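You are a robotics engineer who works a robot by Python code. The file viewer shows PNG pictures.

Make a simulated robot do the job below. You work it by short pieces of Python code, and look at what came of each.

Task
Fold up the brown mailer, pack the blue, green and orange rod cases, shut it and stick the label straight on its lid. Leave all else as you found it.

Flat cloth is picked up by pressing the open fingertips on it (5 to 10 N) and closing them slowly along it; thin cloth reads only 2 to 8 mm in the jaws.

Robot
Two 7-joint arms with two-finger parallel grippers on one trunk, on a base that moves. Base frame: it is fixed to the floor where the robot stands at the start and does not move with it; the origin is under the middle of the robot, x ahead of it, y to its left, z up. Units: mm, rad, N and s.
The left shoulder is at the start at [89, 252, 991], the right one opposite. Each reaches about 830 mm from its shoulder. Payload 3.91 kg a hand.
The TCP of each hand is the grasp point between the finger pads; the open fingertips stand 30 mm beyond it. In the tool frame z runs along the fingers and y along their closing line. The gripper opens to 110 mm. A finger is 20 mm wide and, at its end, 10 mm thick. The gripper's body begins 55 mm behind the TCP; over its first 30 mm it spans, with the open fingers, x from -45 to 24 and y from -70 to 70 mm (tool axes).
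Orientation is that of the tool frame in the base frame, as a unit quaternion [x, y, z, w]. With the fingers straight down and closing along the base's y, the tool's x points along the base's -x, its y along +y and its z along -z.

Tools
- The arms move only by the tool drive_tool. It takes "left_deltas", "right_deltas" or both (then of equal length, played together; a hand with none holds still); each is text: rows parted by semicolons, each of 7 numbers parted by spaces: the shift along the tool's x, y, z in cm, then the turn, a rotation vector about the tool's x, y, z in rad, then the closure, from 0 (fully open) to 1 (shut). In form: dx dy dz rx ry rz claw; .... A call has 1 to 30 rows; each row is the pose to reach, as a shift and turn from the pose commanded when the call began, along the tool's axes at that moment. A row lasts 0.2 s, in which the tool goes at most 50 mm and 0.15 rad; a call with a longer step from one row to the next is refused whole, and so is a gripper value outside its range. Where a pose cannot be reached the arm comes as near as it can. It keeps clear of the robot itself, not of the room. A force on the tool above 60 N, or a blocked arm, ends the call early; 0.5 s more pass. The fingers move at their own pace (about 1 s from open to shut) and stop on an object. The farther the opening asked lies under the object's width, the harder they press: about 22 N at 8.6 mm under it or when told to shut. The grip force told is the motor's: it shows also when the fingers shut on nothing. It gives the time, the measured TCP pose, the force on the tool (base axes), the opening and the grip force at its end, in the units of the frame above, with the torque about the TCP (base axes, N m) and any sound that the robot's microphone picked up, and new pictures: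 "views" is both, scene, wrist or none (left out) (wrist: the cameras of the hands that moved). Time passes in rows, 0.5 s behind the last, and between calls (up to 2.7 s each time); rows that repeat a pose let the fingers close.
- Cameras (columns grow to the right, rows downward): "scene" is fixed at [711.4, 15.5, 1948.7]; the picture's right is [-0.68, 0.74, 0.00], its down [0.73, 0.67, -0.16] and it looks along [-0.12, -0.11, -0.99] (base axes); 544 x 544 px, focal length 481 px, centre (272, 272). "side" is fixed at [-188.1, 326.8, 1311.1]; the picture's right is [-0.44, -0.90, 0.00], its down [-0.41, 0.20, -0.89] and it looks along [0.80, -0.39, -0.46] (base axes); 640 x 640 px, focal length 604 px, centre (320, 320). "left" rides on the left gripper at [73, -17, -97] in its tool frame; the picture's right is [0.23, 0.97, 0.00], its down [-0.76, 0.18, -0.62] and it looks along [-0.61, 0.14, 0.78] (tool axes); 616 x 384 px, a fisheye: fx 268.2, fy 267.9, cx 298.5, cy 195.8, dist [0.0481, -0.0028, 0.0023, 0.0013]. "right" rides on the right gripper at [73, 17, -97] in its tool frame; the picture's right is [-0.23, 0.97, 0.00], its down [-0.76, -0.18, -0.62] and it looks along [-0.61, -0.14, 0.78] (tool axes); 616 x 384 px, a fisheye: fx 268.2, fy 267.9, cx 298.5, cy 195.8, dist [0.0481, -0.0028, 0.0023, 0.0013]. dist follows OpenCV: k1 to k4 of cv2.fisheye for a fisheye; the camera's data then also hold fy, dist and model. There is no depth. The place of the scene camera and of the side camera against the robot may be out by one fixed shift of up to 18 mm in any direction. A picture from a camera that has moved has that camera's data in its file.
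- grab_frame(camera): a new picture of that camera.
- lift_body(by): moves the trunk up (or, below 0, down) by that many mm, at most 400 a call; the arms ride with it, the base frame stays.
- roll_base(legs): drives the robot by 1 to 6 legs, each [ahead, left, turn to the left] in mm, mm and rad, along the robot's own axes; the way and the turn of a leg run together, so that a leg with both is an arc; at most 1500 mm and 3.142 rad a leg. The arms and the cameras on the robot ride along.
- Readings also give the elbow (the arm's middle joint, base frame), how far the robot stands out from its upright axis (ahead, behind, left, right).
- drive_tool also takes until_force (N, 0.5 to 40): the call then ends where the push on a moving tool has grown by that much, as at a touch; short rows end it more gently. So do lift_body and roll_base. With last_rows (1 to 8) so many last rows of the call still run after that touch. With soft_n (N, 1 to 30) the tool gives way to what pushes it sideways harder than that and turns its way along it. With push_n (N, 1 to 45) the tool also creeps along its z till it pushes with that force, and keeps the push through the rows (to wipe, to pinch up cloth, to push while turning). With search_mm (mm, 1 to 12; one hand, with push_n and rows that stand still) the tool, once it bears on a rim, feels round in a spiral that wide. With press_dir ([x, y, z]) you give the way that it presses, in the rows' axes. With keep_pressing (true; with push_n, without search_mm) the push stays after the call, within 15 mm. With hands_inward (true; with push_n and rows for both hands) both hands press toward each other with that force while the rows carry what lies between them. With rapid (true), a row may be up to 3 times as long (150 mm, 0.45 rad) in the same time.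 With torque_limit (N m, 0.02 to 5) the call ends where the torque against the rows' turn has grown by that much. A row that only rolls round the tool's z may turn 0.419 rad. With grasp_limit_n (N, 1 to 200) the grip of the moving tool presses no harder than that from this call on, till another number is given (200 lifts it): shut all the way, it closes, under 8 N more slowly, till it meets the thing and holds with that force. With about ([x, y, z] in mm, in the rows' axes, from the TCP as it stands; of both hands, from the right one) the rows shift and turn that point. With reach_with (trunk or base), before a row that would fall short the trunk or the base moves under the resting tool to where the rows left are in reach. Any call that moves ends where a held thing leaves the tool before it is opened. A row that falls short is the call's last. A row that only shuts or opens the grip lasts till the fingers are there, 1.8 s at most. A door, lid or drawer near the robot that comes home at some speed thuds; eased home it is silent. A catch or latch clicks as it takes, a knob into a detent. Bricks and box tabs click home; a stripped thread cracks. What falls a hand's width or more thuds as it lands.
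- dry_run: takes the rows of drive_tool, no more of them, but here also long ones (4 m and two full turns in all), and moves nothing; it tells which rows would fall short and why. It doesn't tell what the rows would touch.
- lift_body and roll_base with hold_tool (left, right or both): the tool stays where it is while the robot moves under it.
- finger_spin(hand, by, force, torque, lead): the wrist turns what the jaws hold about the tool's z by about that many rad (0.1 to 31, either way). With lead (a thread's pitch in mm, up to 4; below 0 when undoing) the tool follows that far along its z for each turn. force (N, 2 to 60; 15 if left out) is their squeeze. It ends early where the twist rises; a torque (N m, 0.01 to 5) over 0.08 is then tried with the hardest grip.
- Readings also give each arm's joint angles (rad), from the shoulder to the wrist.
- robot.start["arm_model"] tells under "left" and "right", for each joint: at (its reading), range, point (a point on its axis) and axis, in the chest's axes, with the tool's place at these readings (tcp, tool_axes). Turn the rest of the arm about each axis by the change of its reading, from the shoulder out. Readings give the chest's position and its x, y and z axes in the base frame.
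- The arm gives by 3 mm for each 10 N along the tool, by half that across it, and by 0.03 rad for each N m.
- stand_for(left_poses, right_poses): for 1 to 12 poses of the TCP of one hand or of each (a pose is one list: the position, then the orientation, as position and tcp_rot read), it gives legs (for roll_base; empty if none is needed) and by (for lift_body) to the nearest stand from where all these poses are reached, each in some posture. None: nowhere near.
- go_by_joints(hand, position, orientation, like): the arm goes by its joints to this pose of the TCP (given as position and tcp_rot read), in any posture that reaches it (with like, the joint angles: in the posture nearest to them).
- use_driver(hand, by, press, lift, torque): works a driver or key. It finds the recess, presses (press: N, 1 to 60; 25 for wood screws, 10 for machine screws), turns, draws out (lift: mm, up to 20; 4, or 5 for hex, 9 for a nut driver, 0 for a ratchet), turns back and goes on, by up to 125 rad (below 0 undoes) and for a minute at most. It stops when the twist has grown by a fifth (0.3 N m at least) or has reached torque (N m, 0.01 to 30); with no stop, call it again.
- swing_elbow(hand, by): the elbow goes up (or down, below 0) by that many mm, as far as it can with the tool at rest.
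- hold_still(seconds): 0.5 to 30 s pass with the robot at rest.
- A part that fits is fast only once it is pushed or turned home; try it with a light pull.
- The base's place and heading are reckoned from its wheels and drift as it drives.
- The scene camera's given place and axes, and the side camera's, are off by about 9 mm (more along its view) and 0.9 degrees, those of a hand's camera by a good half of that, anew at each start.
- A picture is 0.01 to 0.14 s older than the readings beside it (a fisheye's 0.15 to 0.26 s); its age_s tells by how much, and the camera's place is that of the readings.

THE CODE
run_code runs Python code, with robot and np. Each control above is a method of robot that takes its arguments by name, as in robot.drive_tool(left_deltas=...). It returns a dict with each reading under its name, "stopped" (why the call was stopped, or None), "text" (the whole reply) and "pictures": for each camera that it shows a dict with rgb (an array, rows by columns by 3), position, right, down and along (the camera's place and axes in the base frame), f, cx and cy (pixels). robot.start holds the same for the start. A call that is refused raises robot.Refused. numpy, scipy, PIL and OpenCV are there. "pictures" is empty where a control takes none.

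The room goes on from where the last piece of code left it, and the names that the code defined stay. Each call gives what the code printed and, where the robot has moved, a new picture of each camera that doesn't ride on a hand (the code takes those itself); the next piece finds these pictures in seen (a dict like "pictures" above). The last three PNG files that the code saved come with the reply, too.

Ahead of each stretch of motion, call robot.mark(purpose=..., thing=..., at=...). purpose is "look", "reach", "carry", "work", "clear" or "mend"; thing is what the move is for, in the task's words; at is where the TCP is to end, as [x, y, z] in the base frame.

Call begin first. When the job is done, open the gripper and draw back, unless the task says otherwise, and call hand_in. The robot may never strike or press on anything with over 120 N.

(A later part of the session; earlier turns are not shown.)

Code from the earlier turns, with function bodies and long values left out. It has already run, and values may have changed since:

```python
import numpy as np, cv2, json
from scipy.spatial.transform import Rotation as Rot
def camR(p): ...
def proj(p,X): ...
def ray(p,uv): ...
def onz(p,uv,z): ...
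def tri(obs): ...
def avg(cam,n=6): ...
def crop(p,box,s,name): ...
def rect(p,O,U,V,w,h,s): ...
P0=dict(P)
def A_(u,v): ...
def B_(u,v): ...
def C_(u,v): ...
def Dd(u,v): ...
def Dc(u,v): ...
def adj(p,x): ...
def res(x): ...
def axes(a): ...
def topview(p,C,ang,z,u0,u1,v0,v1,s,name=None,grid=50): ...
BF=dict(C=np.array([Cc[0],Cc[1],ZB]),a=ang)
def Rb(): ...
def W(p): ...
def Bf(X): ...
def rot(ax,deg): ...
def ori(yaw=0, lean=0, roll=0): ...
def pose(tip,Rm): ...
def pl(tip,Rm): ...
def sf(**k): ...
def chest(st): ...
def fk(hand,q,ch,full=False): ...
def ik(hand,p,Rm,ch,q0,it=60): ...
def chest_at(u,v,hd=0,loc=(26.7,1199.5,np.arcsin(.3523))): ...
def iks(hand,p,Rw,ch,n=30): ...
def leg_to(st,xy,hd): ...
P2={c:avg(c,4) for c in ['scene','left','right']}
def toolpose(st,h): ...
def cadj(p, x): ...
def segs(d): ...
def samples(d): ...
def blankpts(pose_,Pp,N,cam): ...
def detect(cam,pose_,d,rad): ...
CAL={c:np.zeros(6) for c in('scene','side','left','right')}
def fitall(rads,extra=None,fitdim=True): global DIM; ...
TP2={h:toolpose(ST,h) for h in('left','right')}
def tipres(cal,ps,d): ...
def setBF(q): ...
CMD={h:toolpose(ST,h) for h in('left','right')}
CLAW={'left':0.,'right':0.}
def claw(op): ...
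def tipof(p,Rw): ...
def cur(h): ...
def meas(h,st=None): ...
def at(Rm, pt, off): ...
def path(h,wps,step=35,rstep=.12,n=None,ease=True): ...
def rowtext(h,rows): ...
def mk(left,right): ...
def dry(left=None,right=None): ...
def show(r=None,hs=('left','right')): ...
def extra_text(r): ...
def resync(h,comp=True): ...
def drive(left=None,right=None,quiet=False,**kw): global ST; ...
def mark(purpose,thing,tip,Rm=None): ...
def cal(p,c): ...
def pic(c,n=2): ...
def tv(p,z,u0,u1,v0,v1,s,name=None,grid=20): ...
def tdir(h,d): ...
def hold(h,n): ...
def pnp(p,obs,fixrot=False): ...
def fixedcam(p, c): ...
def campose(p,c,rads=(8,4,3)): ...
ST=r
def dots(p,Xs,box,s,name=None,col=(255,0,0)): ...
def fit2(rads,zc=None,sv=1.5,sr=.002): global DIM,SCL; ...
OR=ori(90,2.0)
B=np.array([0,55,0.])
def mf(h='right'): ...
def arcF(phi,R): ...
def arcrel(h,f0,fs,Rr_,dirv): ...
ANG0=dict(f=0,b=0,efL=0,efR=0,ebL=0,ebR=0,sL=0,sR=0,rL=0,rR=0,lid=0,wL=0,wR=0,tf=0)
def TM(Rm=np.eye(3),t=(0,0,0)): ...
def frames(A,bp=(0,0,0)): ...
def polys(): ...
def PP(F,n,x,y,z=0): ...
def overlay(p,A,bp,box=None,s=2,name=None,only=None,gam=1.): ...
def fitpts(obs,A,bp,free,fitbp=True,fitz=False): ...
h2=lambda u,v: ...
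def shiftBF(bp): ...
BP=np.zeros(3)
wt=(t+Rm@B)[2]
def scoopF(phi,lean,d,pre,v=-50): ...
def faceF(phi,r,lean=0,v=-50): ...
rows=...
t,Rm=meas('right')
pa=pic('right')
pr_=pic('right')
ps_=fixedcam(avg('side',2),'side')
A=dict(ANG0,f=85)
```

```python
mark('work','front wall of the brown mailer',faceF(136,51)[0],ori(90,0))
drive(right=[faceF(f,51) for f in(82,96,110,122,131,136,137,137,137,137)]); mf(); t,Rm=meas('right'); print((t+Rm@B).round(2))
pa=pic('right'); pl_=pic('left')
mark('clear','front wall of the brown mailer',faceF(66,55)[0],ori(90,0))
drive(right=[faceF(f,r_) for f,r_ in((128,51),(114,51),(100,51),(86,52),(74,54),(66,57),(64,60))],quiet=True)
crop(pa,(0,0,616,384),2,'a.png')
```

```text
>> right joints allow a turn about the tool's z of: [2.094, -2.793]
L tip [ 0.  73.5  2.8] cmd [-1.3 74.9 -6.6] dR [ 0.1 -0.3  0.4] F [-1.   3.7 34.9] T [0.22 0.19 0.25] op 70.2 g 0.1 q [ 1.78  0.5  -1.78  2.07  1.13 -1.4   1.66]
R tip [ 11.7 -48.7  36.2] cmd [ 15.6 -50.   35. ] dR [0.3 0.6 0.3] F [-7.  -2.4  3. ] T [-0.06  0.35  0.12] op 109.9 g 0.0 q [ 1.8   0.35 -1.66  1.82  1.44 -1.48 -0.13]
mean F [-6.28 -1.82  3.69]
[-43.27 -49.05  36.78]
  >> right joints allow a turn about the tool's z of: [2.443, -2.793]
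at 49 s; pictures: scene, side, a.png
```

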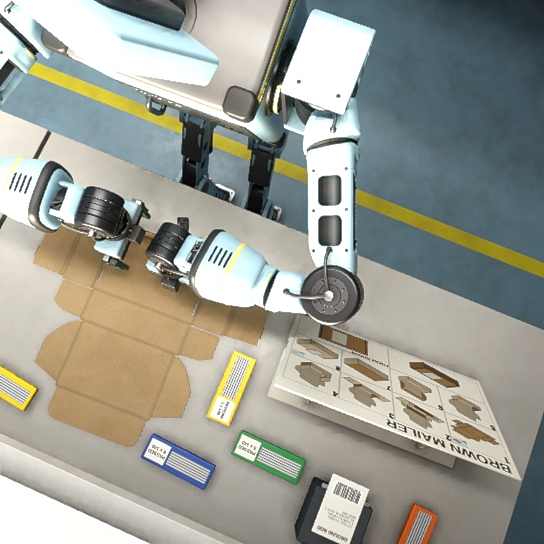

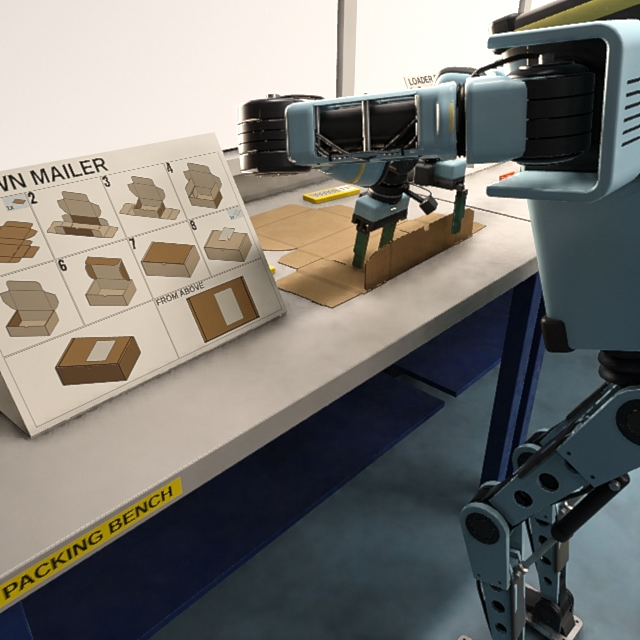

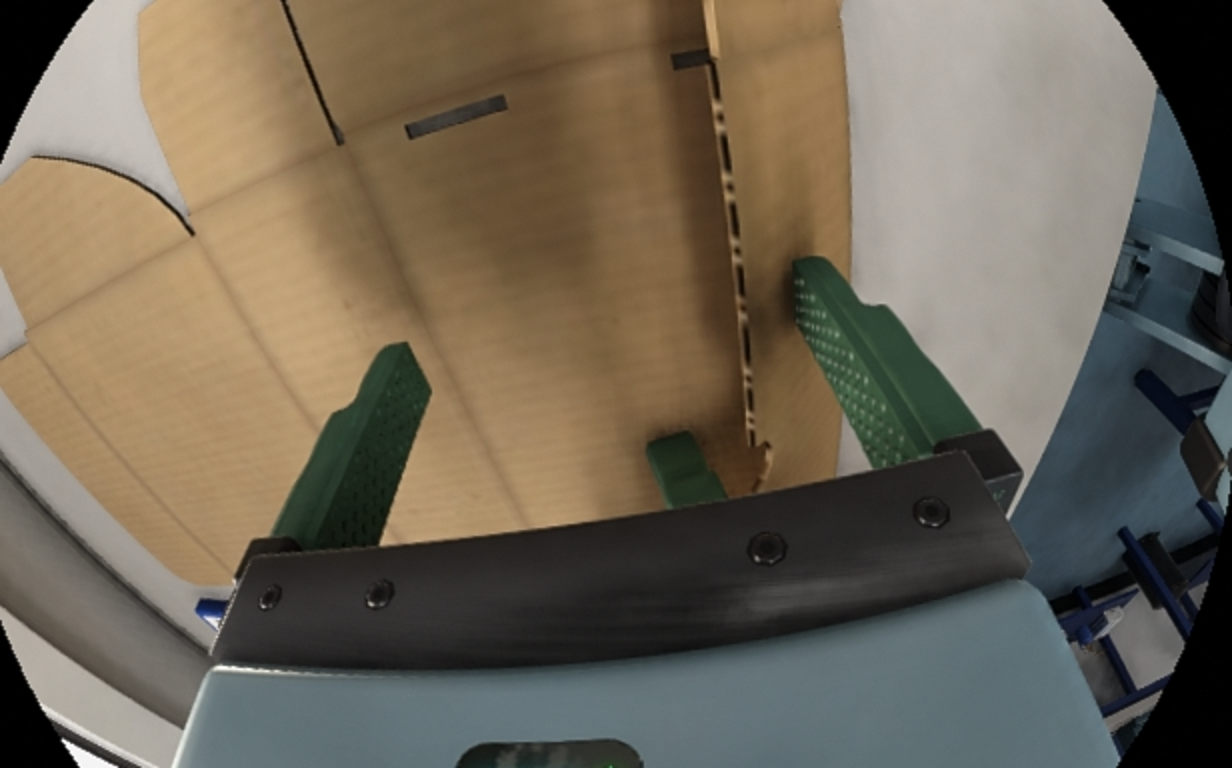

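```python
pr_=pic('right'); ps_=fixedcam(avg('side',2),'side'); A=dict(ANG0,f=90); HZ=0.3
overlay(ps_,A,BP,(240,170,520,320),5,'a.png'); overlay(pr_,A,BP,name='b.png'); show()
```

```text
L tip [ 0.1 73.5  2.8] cmd [-1.3 74.9 -6.6] dR [ 0.1 -0.3  0.4] F [-0.8  3.9 35.2] T [0.22 0.21 0.28] op 70.2 g 0.2 q [ 1.78  0.5  -1.78  2.07  1.14 -1.4   1.66]
R tip [-49.1 -48.9  53.2] cmd [-48.2 -50.   53.2] dR [0.3 0.  0.3] F [-0.5 -0.2 -0.7] T [ 0.01 -0.   -0.01] op 109.9 g 0.1 q [ 1.82  0.38 -1.66  2.05  1.43 -1.5   0.09]
at 49 s; pictures: a.png, b.png
```

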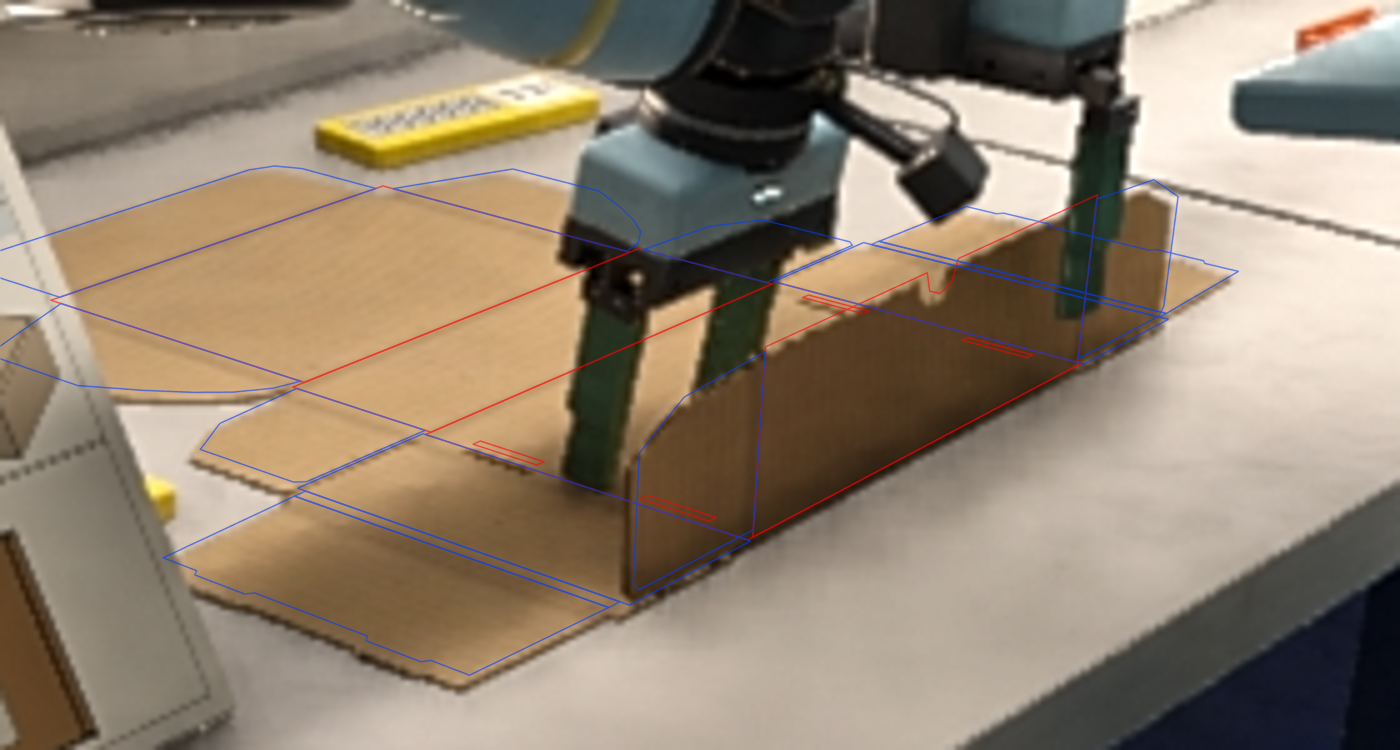

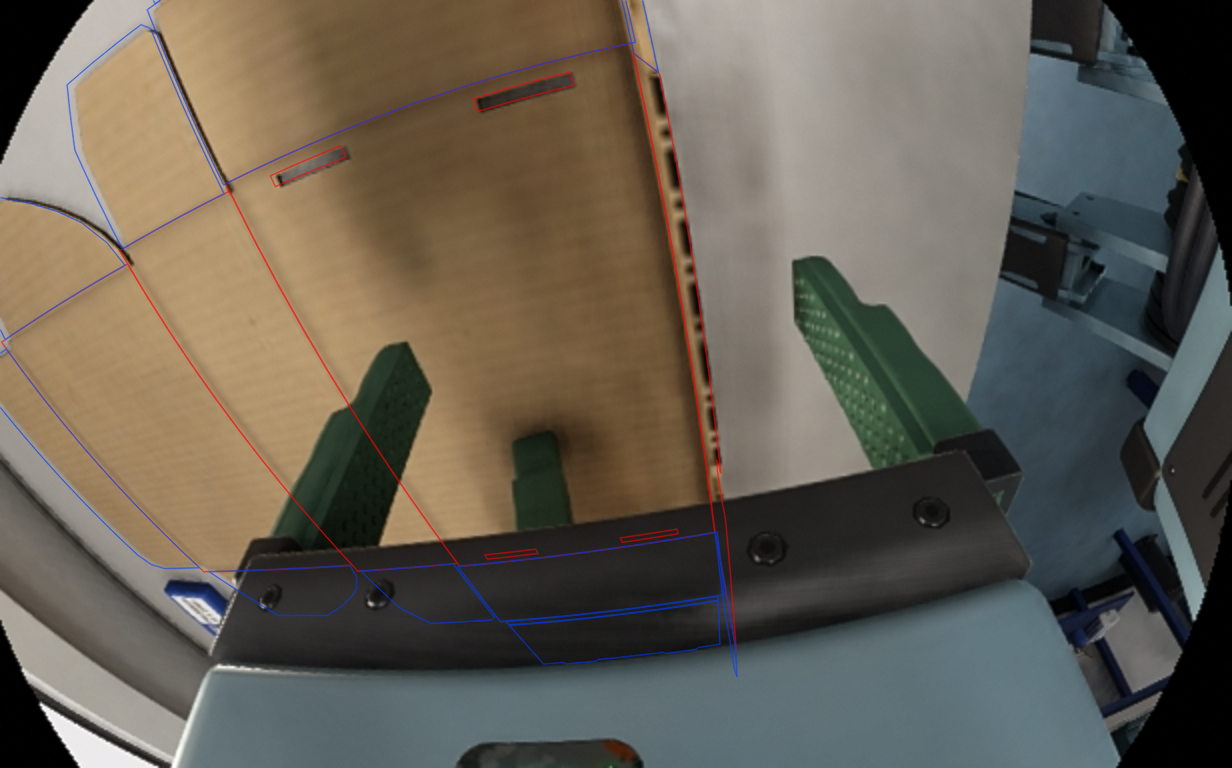

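```python
A=dict(ANG0,f=91)
mark('work','brown mailer (hold its base down)',[0,73,6],ori(0,27))
t,Rm=cur('left'); e=t+Rm@[10,0,0]
rows=[]
for l in(3,8,13,16,17): Rn=rot('y',-l)@Rm; rows.append((at(Rn,e,[10,0,0]),Rn,CLAW['left']))
drive(left=rows+[rows[-1]],push_n=32,keep_pressing=True,press_dir=tdir('left',[0,0,-1]),quiet=True)
resync('right'); OW=ori(90,0)
mark('reach','lid of the brown mailer',[235,-173,0],OW)
pr=path('right',[([-45,-58,95],OW),([90,-125,95],OW),([225,-170,45],OW),([235,-173,22],OW,100)],step=42)
dry(right=pr); drive(right=pr)
```

```text
>> left joints allow a turn about the tool's z of: [5.585, -2.618]
every row is in reach
  >> right joints allow a turn about the tool's z of: [4.014, -1.92]
L tip [-1.8 73.3  7.2] cmd [ 0.4 72.9 -1.4] dR [0. 0. 0.] F [-1.   3.3 31.9] T [ 0.16 -0.16  0.23] op 70.2 g 0.0 q [ 1.75  0.48 -1.87  2.24  0.74 -1.52  1.9 ]
R tip [ 234.1 -173.1   20.8] cmd [ 235. -173.   22.] dR [ 0.3  0.  -0.3] F [-0.1  0.4  0.1] T [-0.07 -0.    0.04] op 100.1 g 0.0 q [ 1.79  0.22 -1.61  0.78  1.53 -1.43 -1.02]
at 53 s; pictures: scene, side
```

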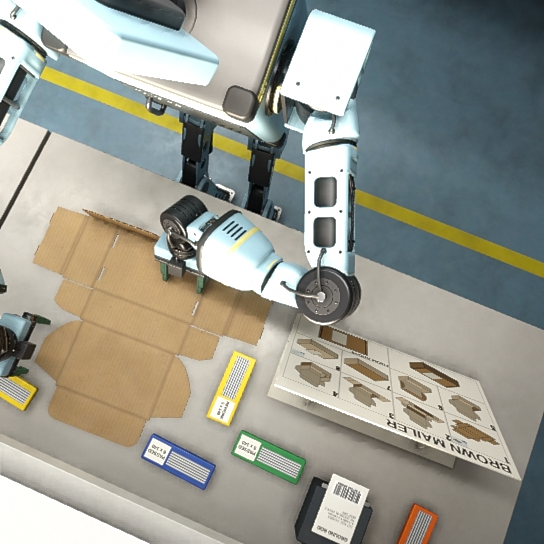

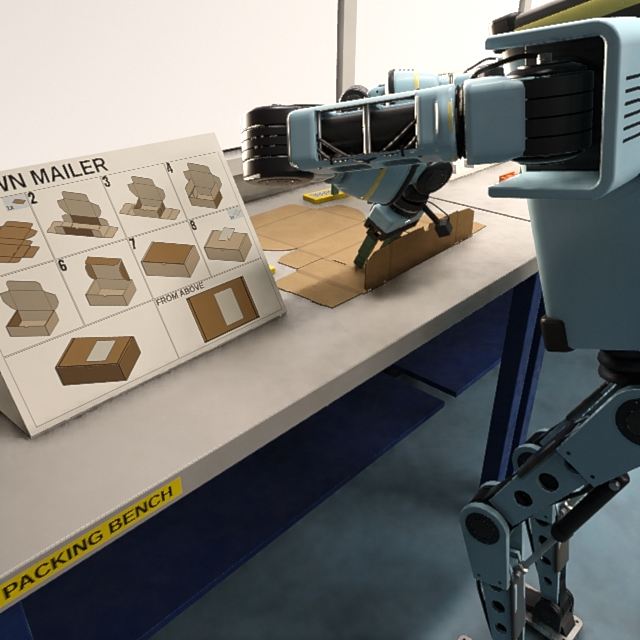

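```python
pr_=pic('right'); overlay(pr_,A,BP,name='b.png'); tv(pr_,1.9,130,330,-230,-70,6,'a.png',10); print(meas('right')[0])
```

```text
[ 234.07490188 -173.06744846   20.80030008]
at 53 s; pictures: b.png, a.png
```

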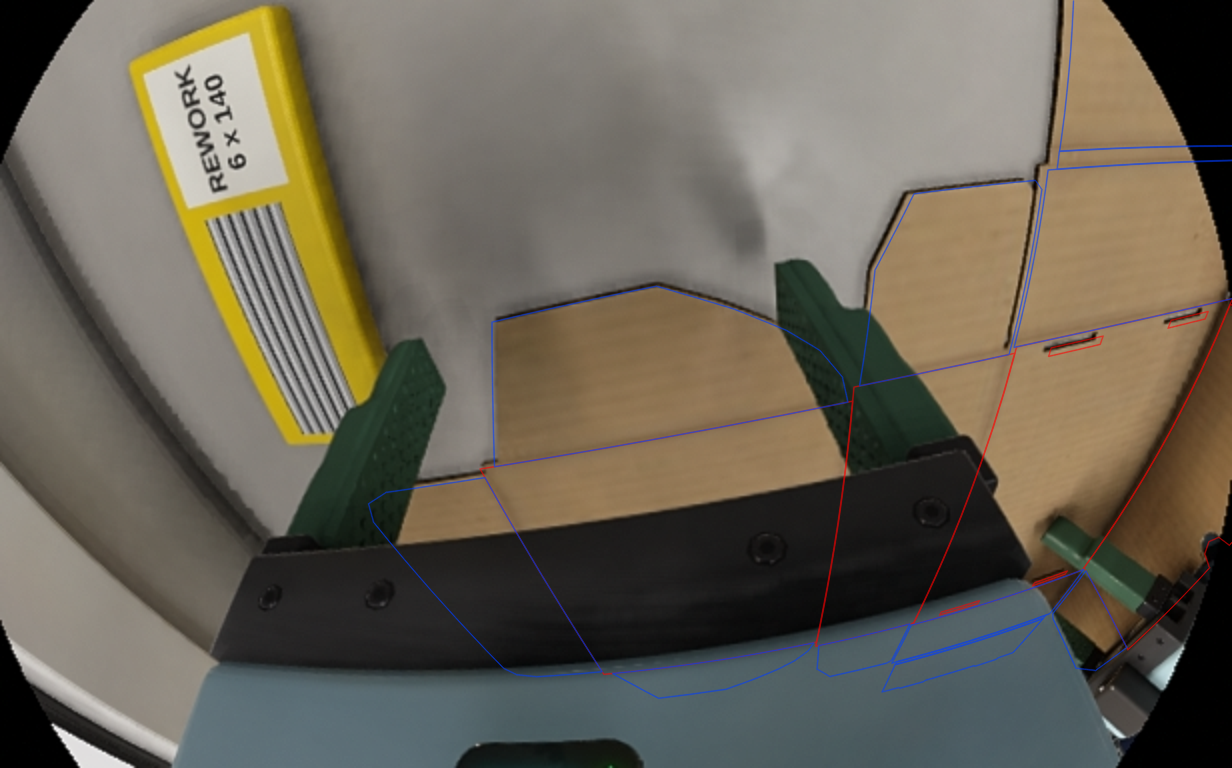

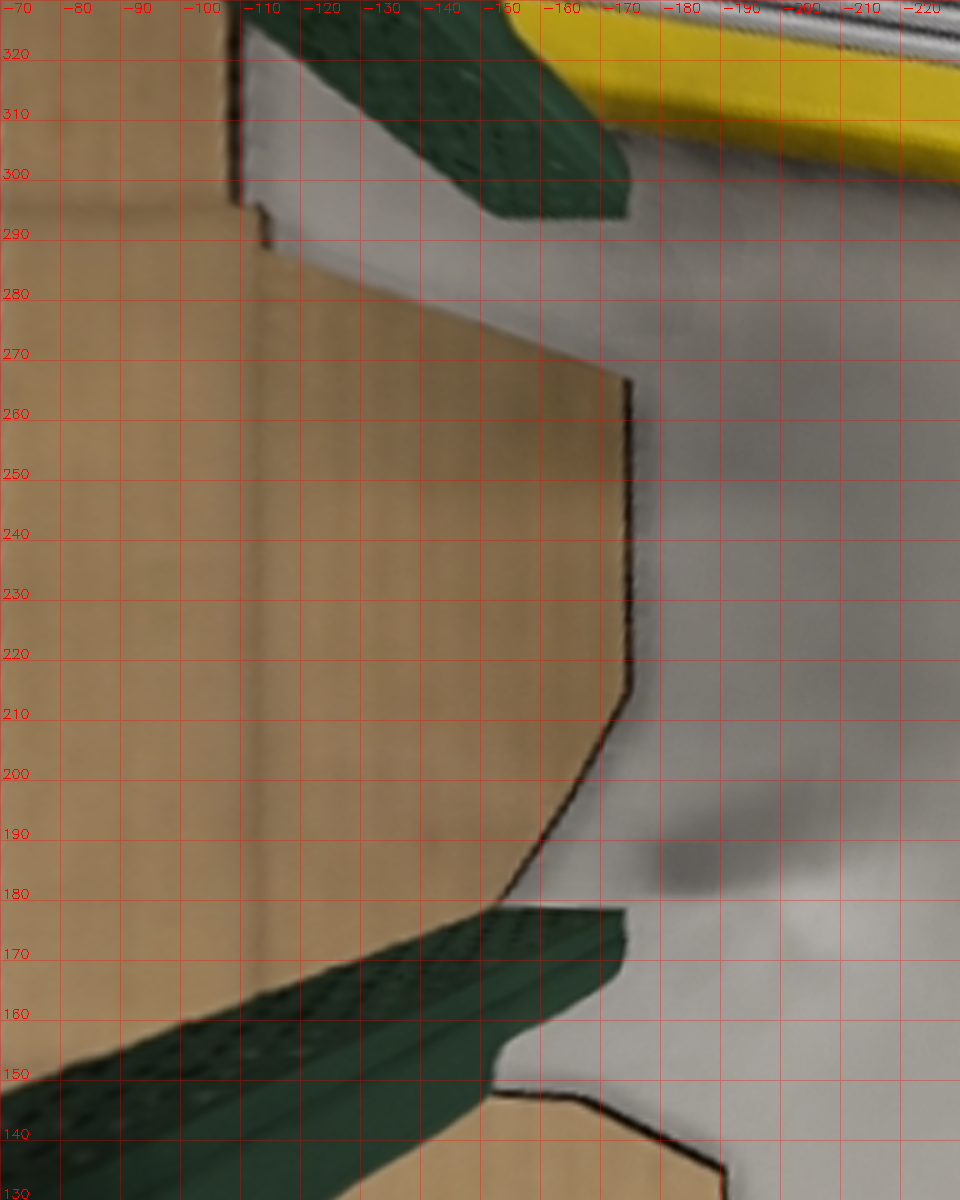

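```python
resync('right'); B2=np.array([0,-55,0.]); OW=ori(90,-2.5)
mark('reach','lid of the brown mailer',at(OW,[283,-142,0],B2),OW)
drive(right=path('right',[(at(OW,[288,-146,12],B2),OW,110),(at(OW,[288,-142,4],B2),OW,110)],step=16),quiet=True)
drive(right=hold('right',3),push_n=2.5,press_dir=tdir('right',[0,0,-1])); mf()
t,Rm=meas('right'); print('B',(t+Rm@B2).round(2),'A',(t-Rm@B2).round(2))
```

```text
>> right joints allow a turn about the tool's z of: [4.014, -1.92]
  >> right joints allow a turn about the tool's z of: [4.014, -1.92]
L tip [-1.8 73.3  7.2] cmd [ 0.4 72.9 -1.4] dR [0. 0. 0.] F [-1.4  1.9 34.2] T [ 0.2  -0.1   0.28] op 70.2 g 0.1 q [ 1.75  0.48 -1.87  2.24  0.74 -1.52  1.9 ]
R tip [ 233.5 -141.4    4.3] cmd [ 233.5 -141.4    4.3] dR [0. 0. 0.] F [-0.2  0.5  0.6] T [-0.01 -0.05 -0.01] op 109.9 g 0.1 q [ 1.76  0.07 -1.6   0.57  1.53 -1.44 -1.09]
mean F [-0.02 -0.09  0.08]
B [ 288.49 -141.42    2.07] A [ 178.58 -141.41    6.58]
at 55 s; pictures: scene, side
```

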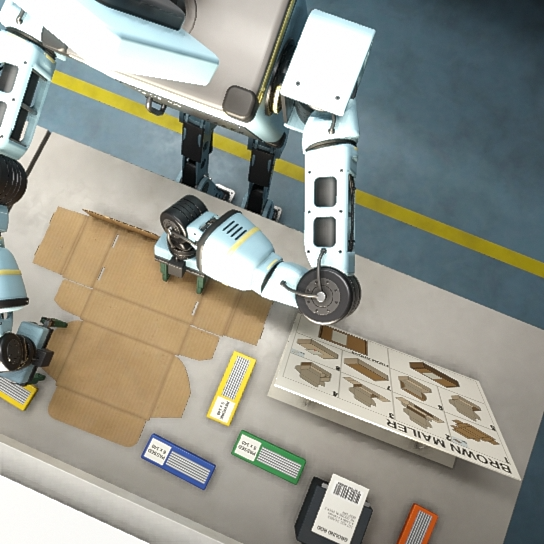

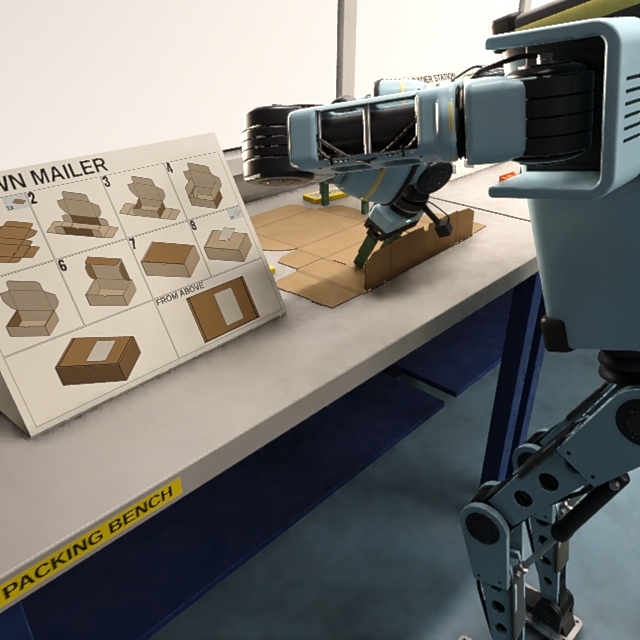

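```python
pr_=pic('right'); t,Rm=meas('right'); wt=(t+Rm@B2)[2]; crop(pr_,(0,0,616,384),2,'b.png'); tv(pr_,wt+2.6,230,330,-190,-90,10,'a.png',10); print(wt)
```

```text
2.0665202115995176
at 55 s; pictures: b.png, a.png
```

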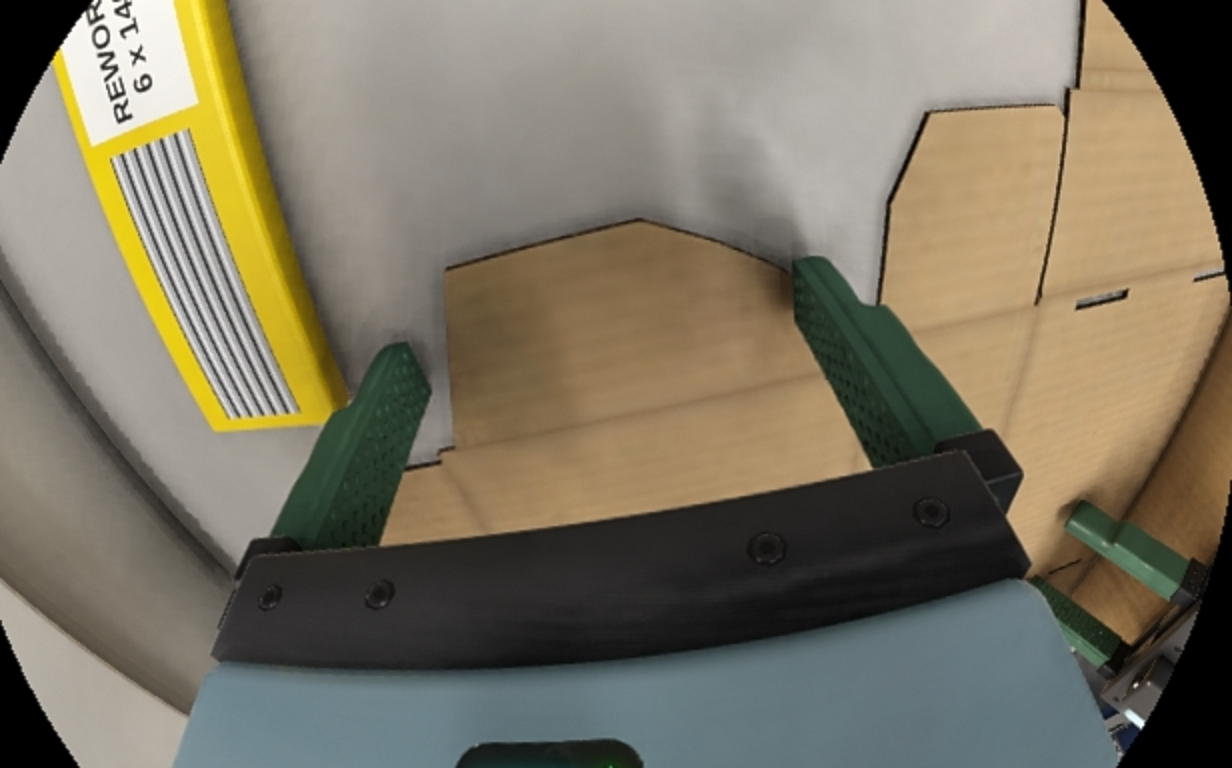

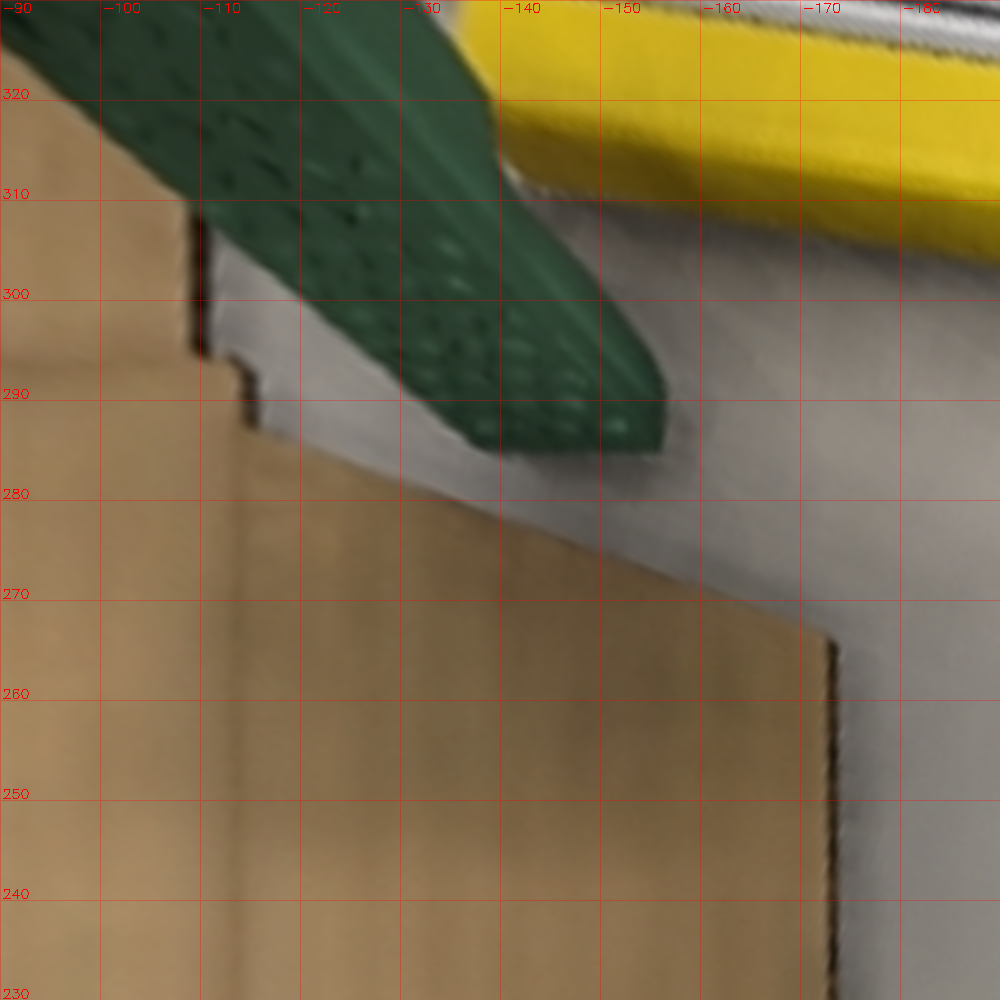

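```python
C2T={}
for h in('left','right'):
    p=P2[h]; tp,Rt=TP2[h]; Rc=camR(p).T; C2T[h]=(Rc.T@(tp-p['position']),Rc.T@Rt)
def nowpose(h):
    p=robot.grab_frame(camera=h)['pictures'][h]; Rc=camR(p).T
    return p['position']+Rc@C2T[h][0],Rot.from_matrix(Rc@C2T[h][1]).as_matrix()
def now(h): p,Rw=nowpose(h); return tipof(p,Rw),Rb().T@Rw
t,Rm=now('right'); print('B',(t+Rm@B2).round(2),'A',(t-Rm@B2).round(2), now('left')[0])
print(ST['text'])
```

```text
B [ 287.88 -143.61   -1.31] A [ 177.98 -143.53    3.43] [-1.06039311 73.39784702  6.5591872 ]
clock: 55.1
left_position: [707.2, -246.8, 894.7]
left_tcp_rot: [-0.199, 0.95, 0.049, 0.235]
left_force: [-2.1, 1.2, 34.2]
left_mean force: [-2.51, 2.28, 34.66]
left_still pressing with: 32
left_ft_torque: [0.22, -0.01, 0.28]
left_opening: 70.2
left_gripper_force: 0.1
left_joint angles: [1.749, 0.48, -1.868, 2.238, 0.74, -1.524, 1.897]
left_elbow: [558.7, 10.5, 1129.0]
right_position: [1022.5, -343.6, 895.3]
right_tcp_rot: [0.836, -0.548, -0.01, 0.018]
right_force: [-0.4, 0.4, 0.6]
right_mean force: [0.02, -0.09, 0.08]
right_ft_torque: [0.01, -0.05, -0.01]
right_opening: 109.9
right_gripper_force: 0.1
right_joint angles: [1.756, 0.068, -1.599, 0.567, 1.529, -1.445, -1.089]
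right_elbow: [818.2, -556.5, 1139.9]
right joints allow a turn about the tool's z of: [4.014, -1.92]
trunk travel left (down, up): [-451.0, 63.0]
robot x, y, heading: [381.3, -471.9, 0.388]
stands out: [718.0, 280.0, 448.0, 316.0]
chest position: [402.7, -462.4, 1199.8]
chest axes: [[0.8683, 0.3542, -0.3473], [-0.3777, 0.9259, 0.0], [0.3216, 0.1312, 0.9377]]
at 55 s; pictures: none, as the robot has not moved
```

```python
ST=robot.hold_still(seconds=0.5); resync('right'); show(); mf(); t,Rm=meas('right'); print('B',(t+Rm@B2).round(2))
```

```text
L tip [-1.8 73.3  7.2] cmd [ 0.4 72.9 -1.4] dR [0. 0. 0.] F [-1.4  1.7 34.6] T [ 0.18 -0.11  0.28] op 70.2 g 0.1 q [ 1.75  0.48 -1.87  2.24  0.74 -1.52  1.9 ]
R tip [ 233.6 -141.5    4.6] cmd [ 233.6 -141.5    4.6] dR [0. 0. 0.] F [0.6 0.4 0. ] T [-0.01  0.02  0.01] op 109.9 g 0.0 q [ 1.76  0.07 -1.6   0.57  1.53 -1.44 -1.09]
mean F [-0.27 -0.05 -0.08]
B [ 288.54 -141.55    2.37]
at 56 s; pictures: scene, side
```

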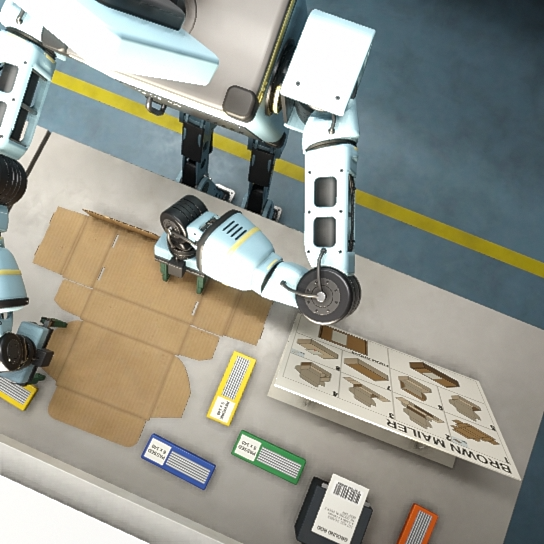

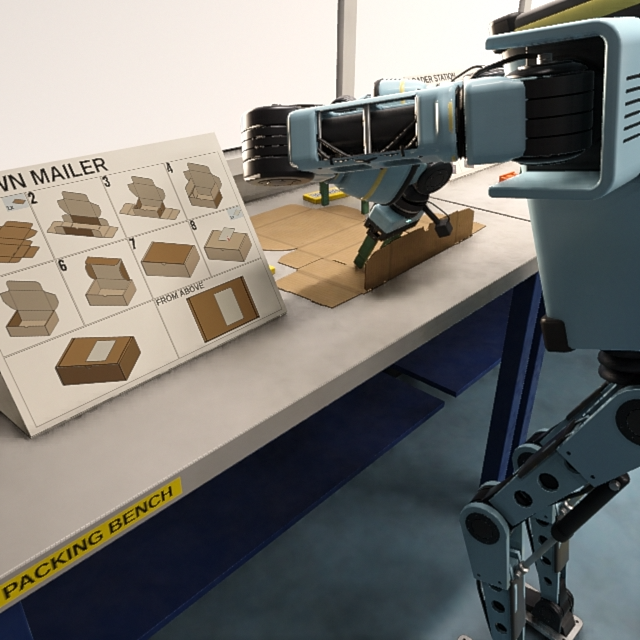

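```python
def camoff(p,tp,Rt): return (Rt.T@(p['position']-tp)).round(2),np.degrees(Rot.from_matrix(Rt.T@camR(p).T).as_rotvec()).round(2)
for h in('left','right'):
    print(h,'start',camoff(P0[h],*toolpose(robot.start,h)))
    print(h,'P2',camoff(P2[h],*TP2[h]))
    for i in range(2): print(h,'now',camoff(robot.grab_frame(camera=h)['pictures'][h],*toolpose(ST,h)))
    p,Rm=fk(h,ST[h+'_joint angles'],chest(ST)); print('fk-reading',(Rb().T@(p-ST[h+'_position'])).round(1))
```

```text
left start (array([ 73.9, -16.6, -97.2]), array([-32.45, -25.59,  73.8 ]))
left P2 (array([ 73.13, -17.05, -98.49]), array([-32.36, -25.97,  73.7 ]))
left now (array([ 73.03, -17.21, -97.47]), array([-32.58, -25.95,  73.88]))
left now (array([ 73.03, -17.21, -97.47]), array([-32.58, -25.95,  73.88]))
fk-reading [ 0.3  0.3 -1.7]
right start (array([ 73.23,  15.85, -99.55]), array([-27.36, -34.48,  98.66]))
right P2 (array([ 71.89,  16.83, -99.05]), array([-27.42, -34.54,  98.74]))
right now (array([ 74.08,  17.08, -95.76]), array([-27.49, -34.48,  98.76]))
right now (array([ 74.08,  17.08, -95.76]), array([-27.49, -34.48,  98.76]))
fk-reading [ 0.6 -0.3 -1.5]
at 56 s; pictures: none, as the robot has not moved
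```

```python
MNT={}
for h in('left','right'):
    c=cadj(P2[h],CAL[h]); tp,Rt=TP2[h]; MNT[h]=(Rt.T@(c['position']-tp),Rt.T@camR(c).T); print(h,MNT[h][0].round(1))
NOMOFF={'left':np.array([73,-17,-97.]),'right':np.array([73,17,-97.])}
def best(h,p=None):
    tp,Rt=toolpose(ST,h); p=p or robot.grab_frame(camera=h)['pictures'][h]
    return (tp+p['position']-Rt@NOMOFF[h])/2,Rt
def hcam(h,tool=None,n=2):
    p=avg(h,n); tp,Rt=tool or best(h,p); q=dict(p); q['position']=tp+Rt@MNT[h][0]; q['right'],q['down'],q['along']=(Rt@MNT[h][1]).T; return q
def resync2(h):
    CMD[h]=best(h)
resync2('right'); t,Rm=cur('right'); print((t+Rm@B2).round(2))
drive(right=[(t+[-1,0,-1.5],Rm,0),(t+[-2,0,-3.5],Rm,0),(t+[-2,0,-3.5],Rm,0),(t+[-2,0,-3.5],Rm,0),(t+[-2,0,-3.5],Rm,0)]); mf()
```

```text
left [ 68.3 -11.1 -98. ]
right [ 76.2  17.5 -96.9]
[ 288.47 -142.09    1.75]
  >> right joints allow a turn about the tool's z of: [4.014, -1.92]
L tip [-1.8 73.3  7.2] cmd [ 0.4 72.9 -1.4] dR [0. 0. 0.] F [-0.8  3.1 34.1] T [ 0.18 -0.14  0.27] op 70.2 g 0.1 q [ 1.75  0.48 -1.87  2.24  0.74 -1.52  1.9 ]
R tip [ 232.7 -142.     1.4] cmd [ 231.5 -142.1    0.5] dR [ 0.1 -0.4 -0. ] F [ 0.3 -0.   1.8] T [ 0.03 -0.14 -0.01] op 109.9 g 0.1 q [ 1.75  0.08 -1.6   0.6   1.52 -1.44 -1.07]
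mean F [0.81 0.05 1.77]
at 57 s; pictures: scene, side
```

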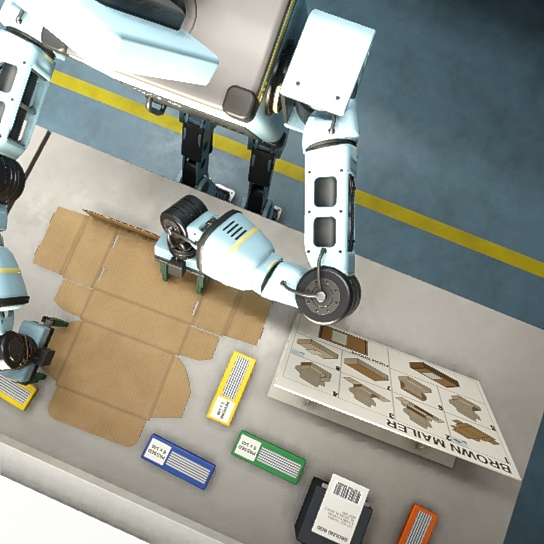

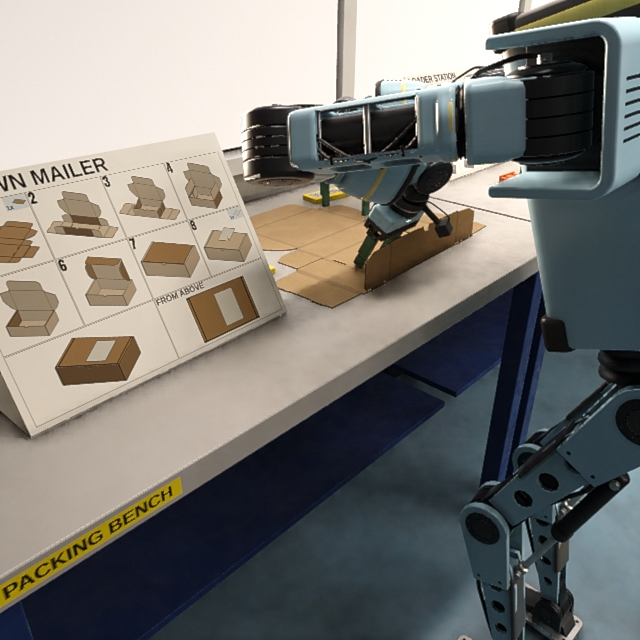

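```python
p_,R_=CMD['right']; pr_=hcam('right',(p_+Rb()@[0.4,0,0.8],R_)); t,Rm=cur('right'); print('cmd B',t+Rm@B2)
tv(pr_,-1.3+2.8,60,310,-200,-90,6,'a.png',10);
```

```text
cmd B [ 286.4729258  -142.09126853   -1.75127688]
at 57 s; pictures: a.png
```

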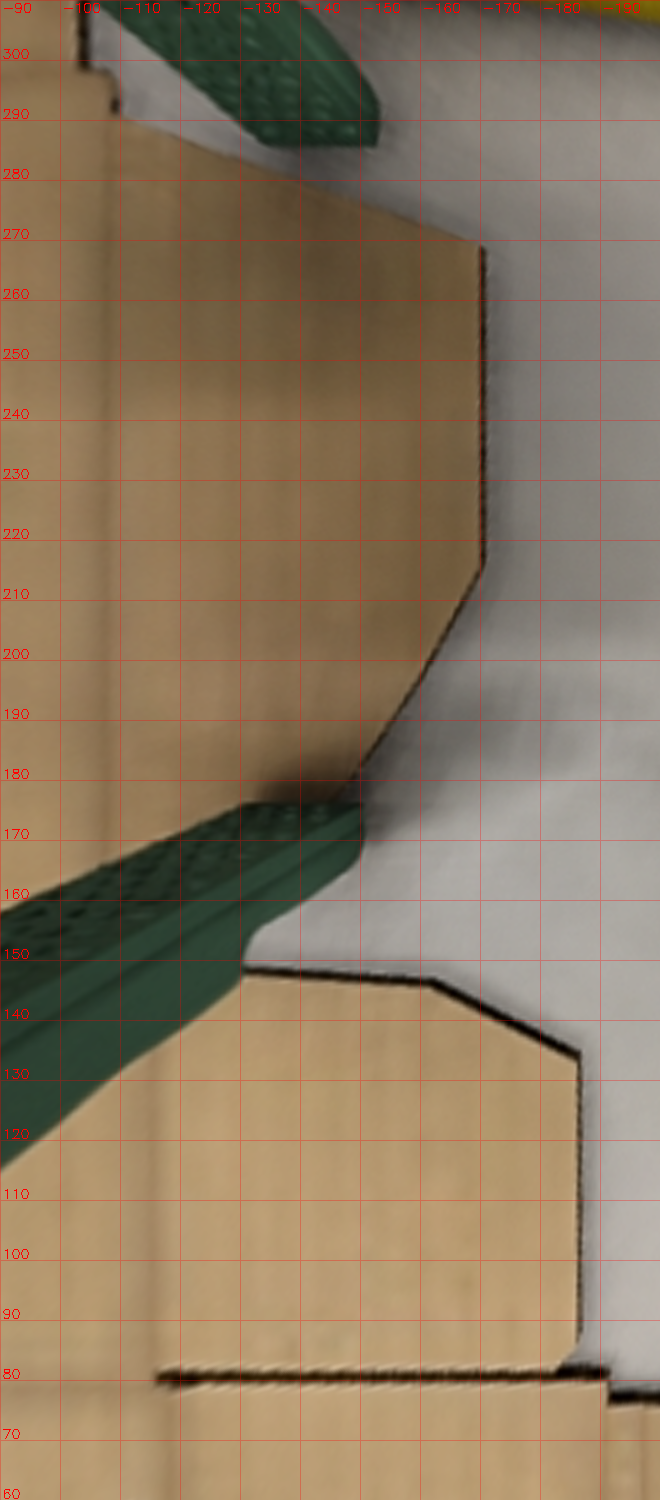

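```python
def lidF(phi,R,lean=None,v=-142.1):
    lean=min(-2.5+phi*.35,14) if lean is None else lean
    Rm=ori(90,lean); f=np.radians(phi)
    return (at(Rm,[77.5+R*np.cos(f),v,-1.0+R*np.sin(f)],B2),Rm,0)
t,Rm=cur('right')
rows=[(t+[-3.5,0,0],Rm,0),(t+[-7,0,0],Rm,0),(t+[-8,0,0.2],Rm,0)]+[lidF(f,R_) for f,R_ in((.3,201),(1.6,200.7),(4.5,200.2),(9,199.6),(15,199.2),(22,199),(30,199),(38,199),(46,199),(54,199),(62,199),(70,199),(78,199),(86,199),(93,199),(99,199),(101,199),(96,200),(88,203),(80,212),(74,228))]
dry(right=rows)
mark('work','back wall and lid of the brown mailer',lidF(100,199)[0],ori(90,14))
drive(right=rows)
```

```text
every row is in reach
  >> right joints allow a turn about the tool's z of: [3.316, -2.618]
L tip [-2.4 72.9  7.1] cmd [ 0.4 72.9 -1.4] dR [ 0.1  0.1 -0.8] F [-2.5  3.2 32.1] T [ 0.17 -0.12 -0.06] op 70.1 g 0.1 q [ 1.75  0.48 -1.86  2.24  0.74 -1.52  1.89]
R tip [  87.  -140.8  205.3] cmd [  87.  -142.1  204.9] dR [-0.2  0.3  0.1] F [-0.4  0.5 -0.4] T [ 0.02 -0.03  0.03] op 109.9 g 0.0 q [ 2.08  0.59 -1.49  1.87  1.51 -1.62 -0.32]
at 62 s; pictures: scene, side
```

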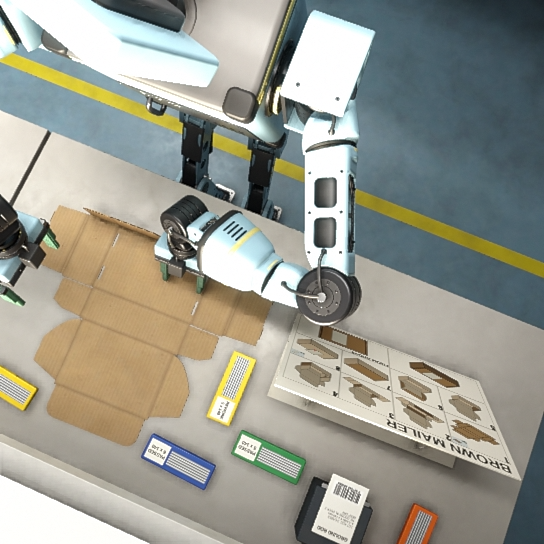

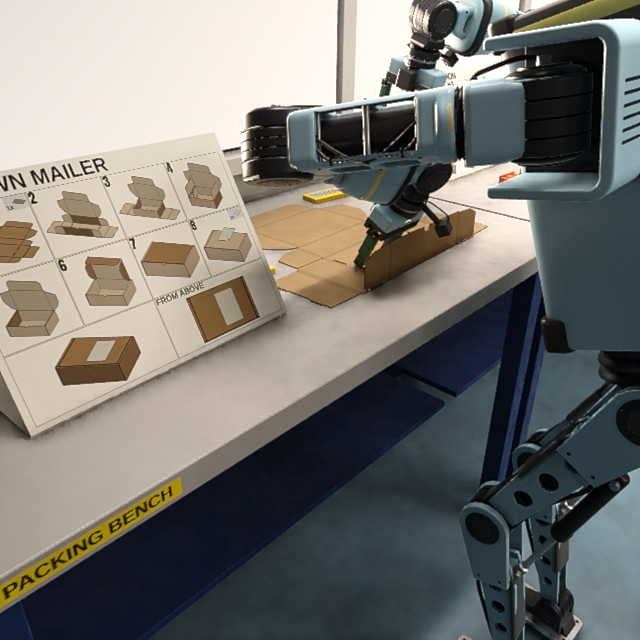

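```python
pr_=hcam('right'); sc_=fixedcam(avg('scene',2),'scene'); sd_=fixedcam(avg('side',2),'side')
overlay(pr_,A,BP,name='a.png'); overlay(sc_,A,BP,(10,170,310,470),4,'b.png'); overlay(sd_,A,BP,(240,170,520,320),5,'c.png');
```

```text
at 62 s; pictures: a.png, b.png, c.png
```

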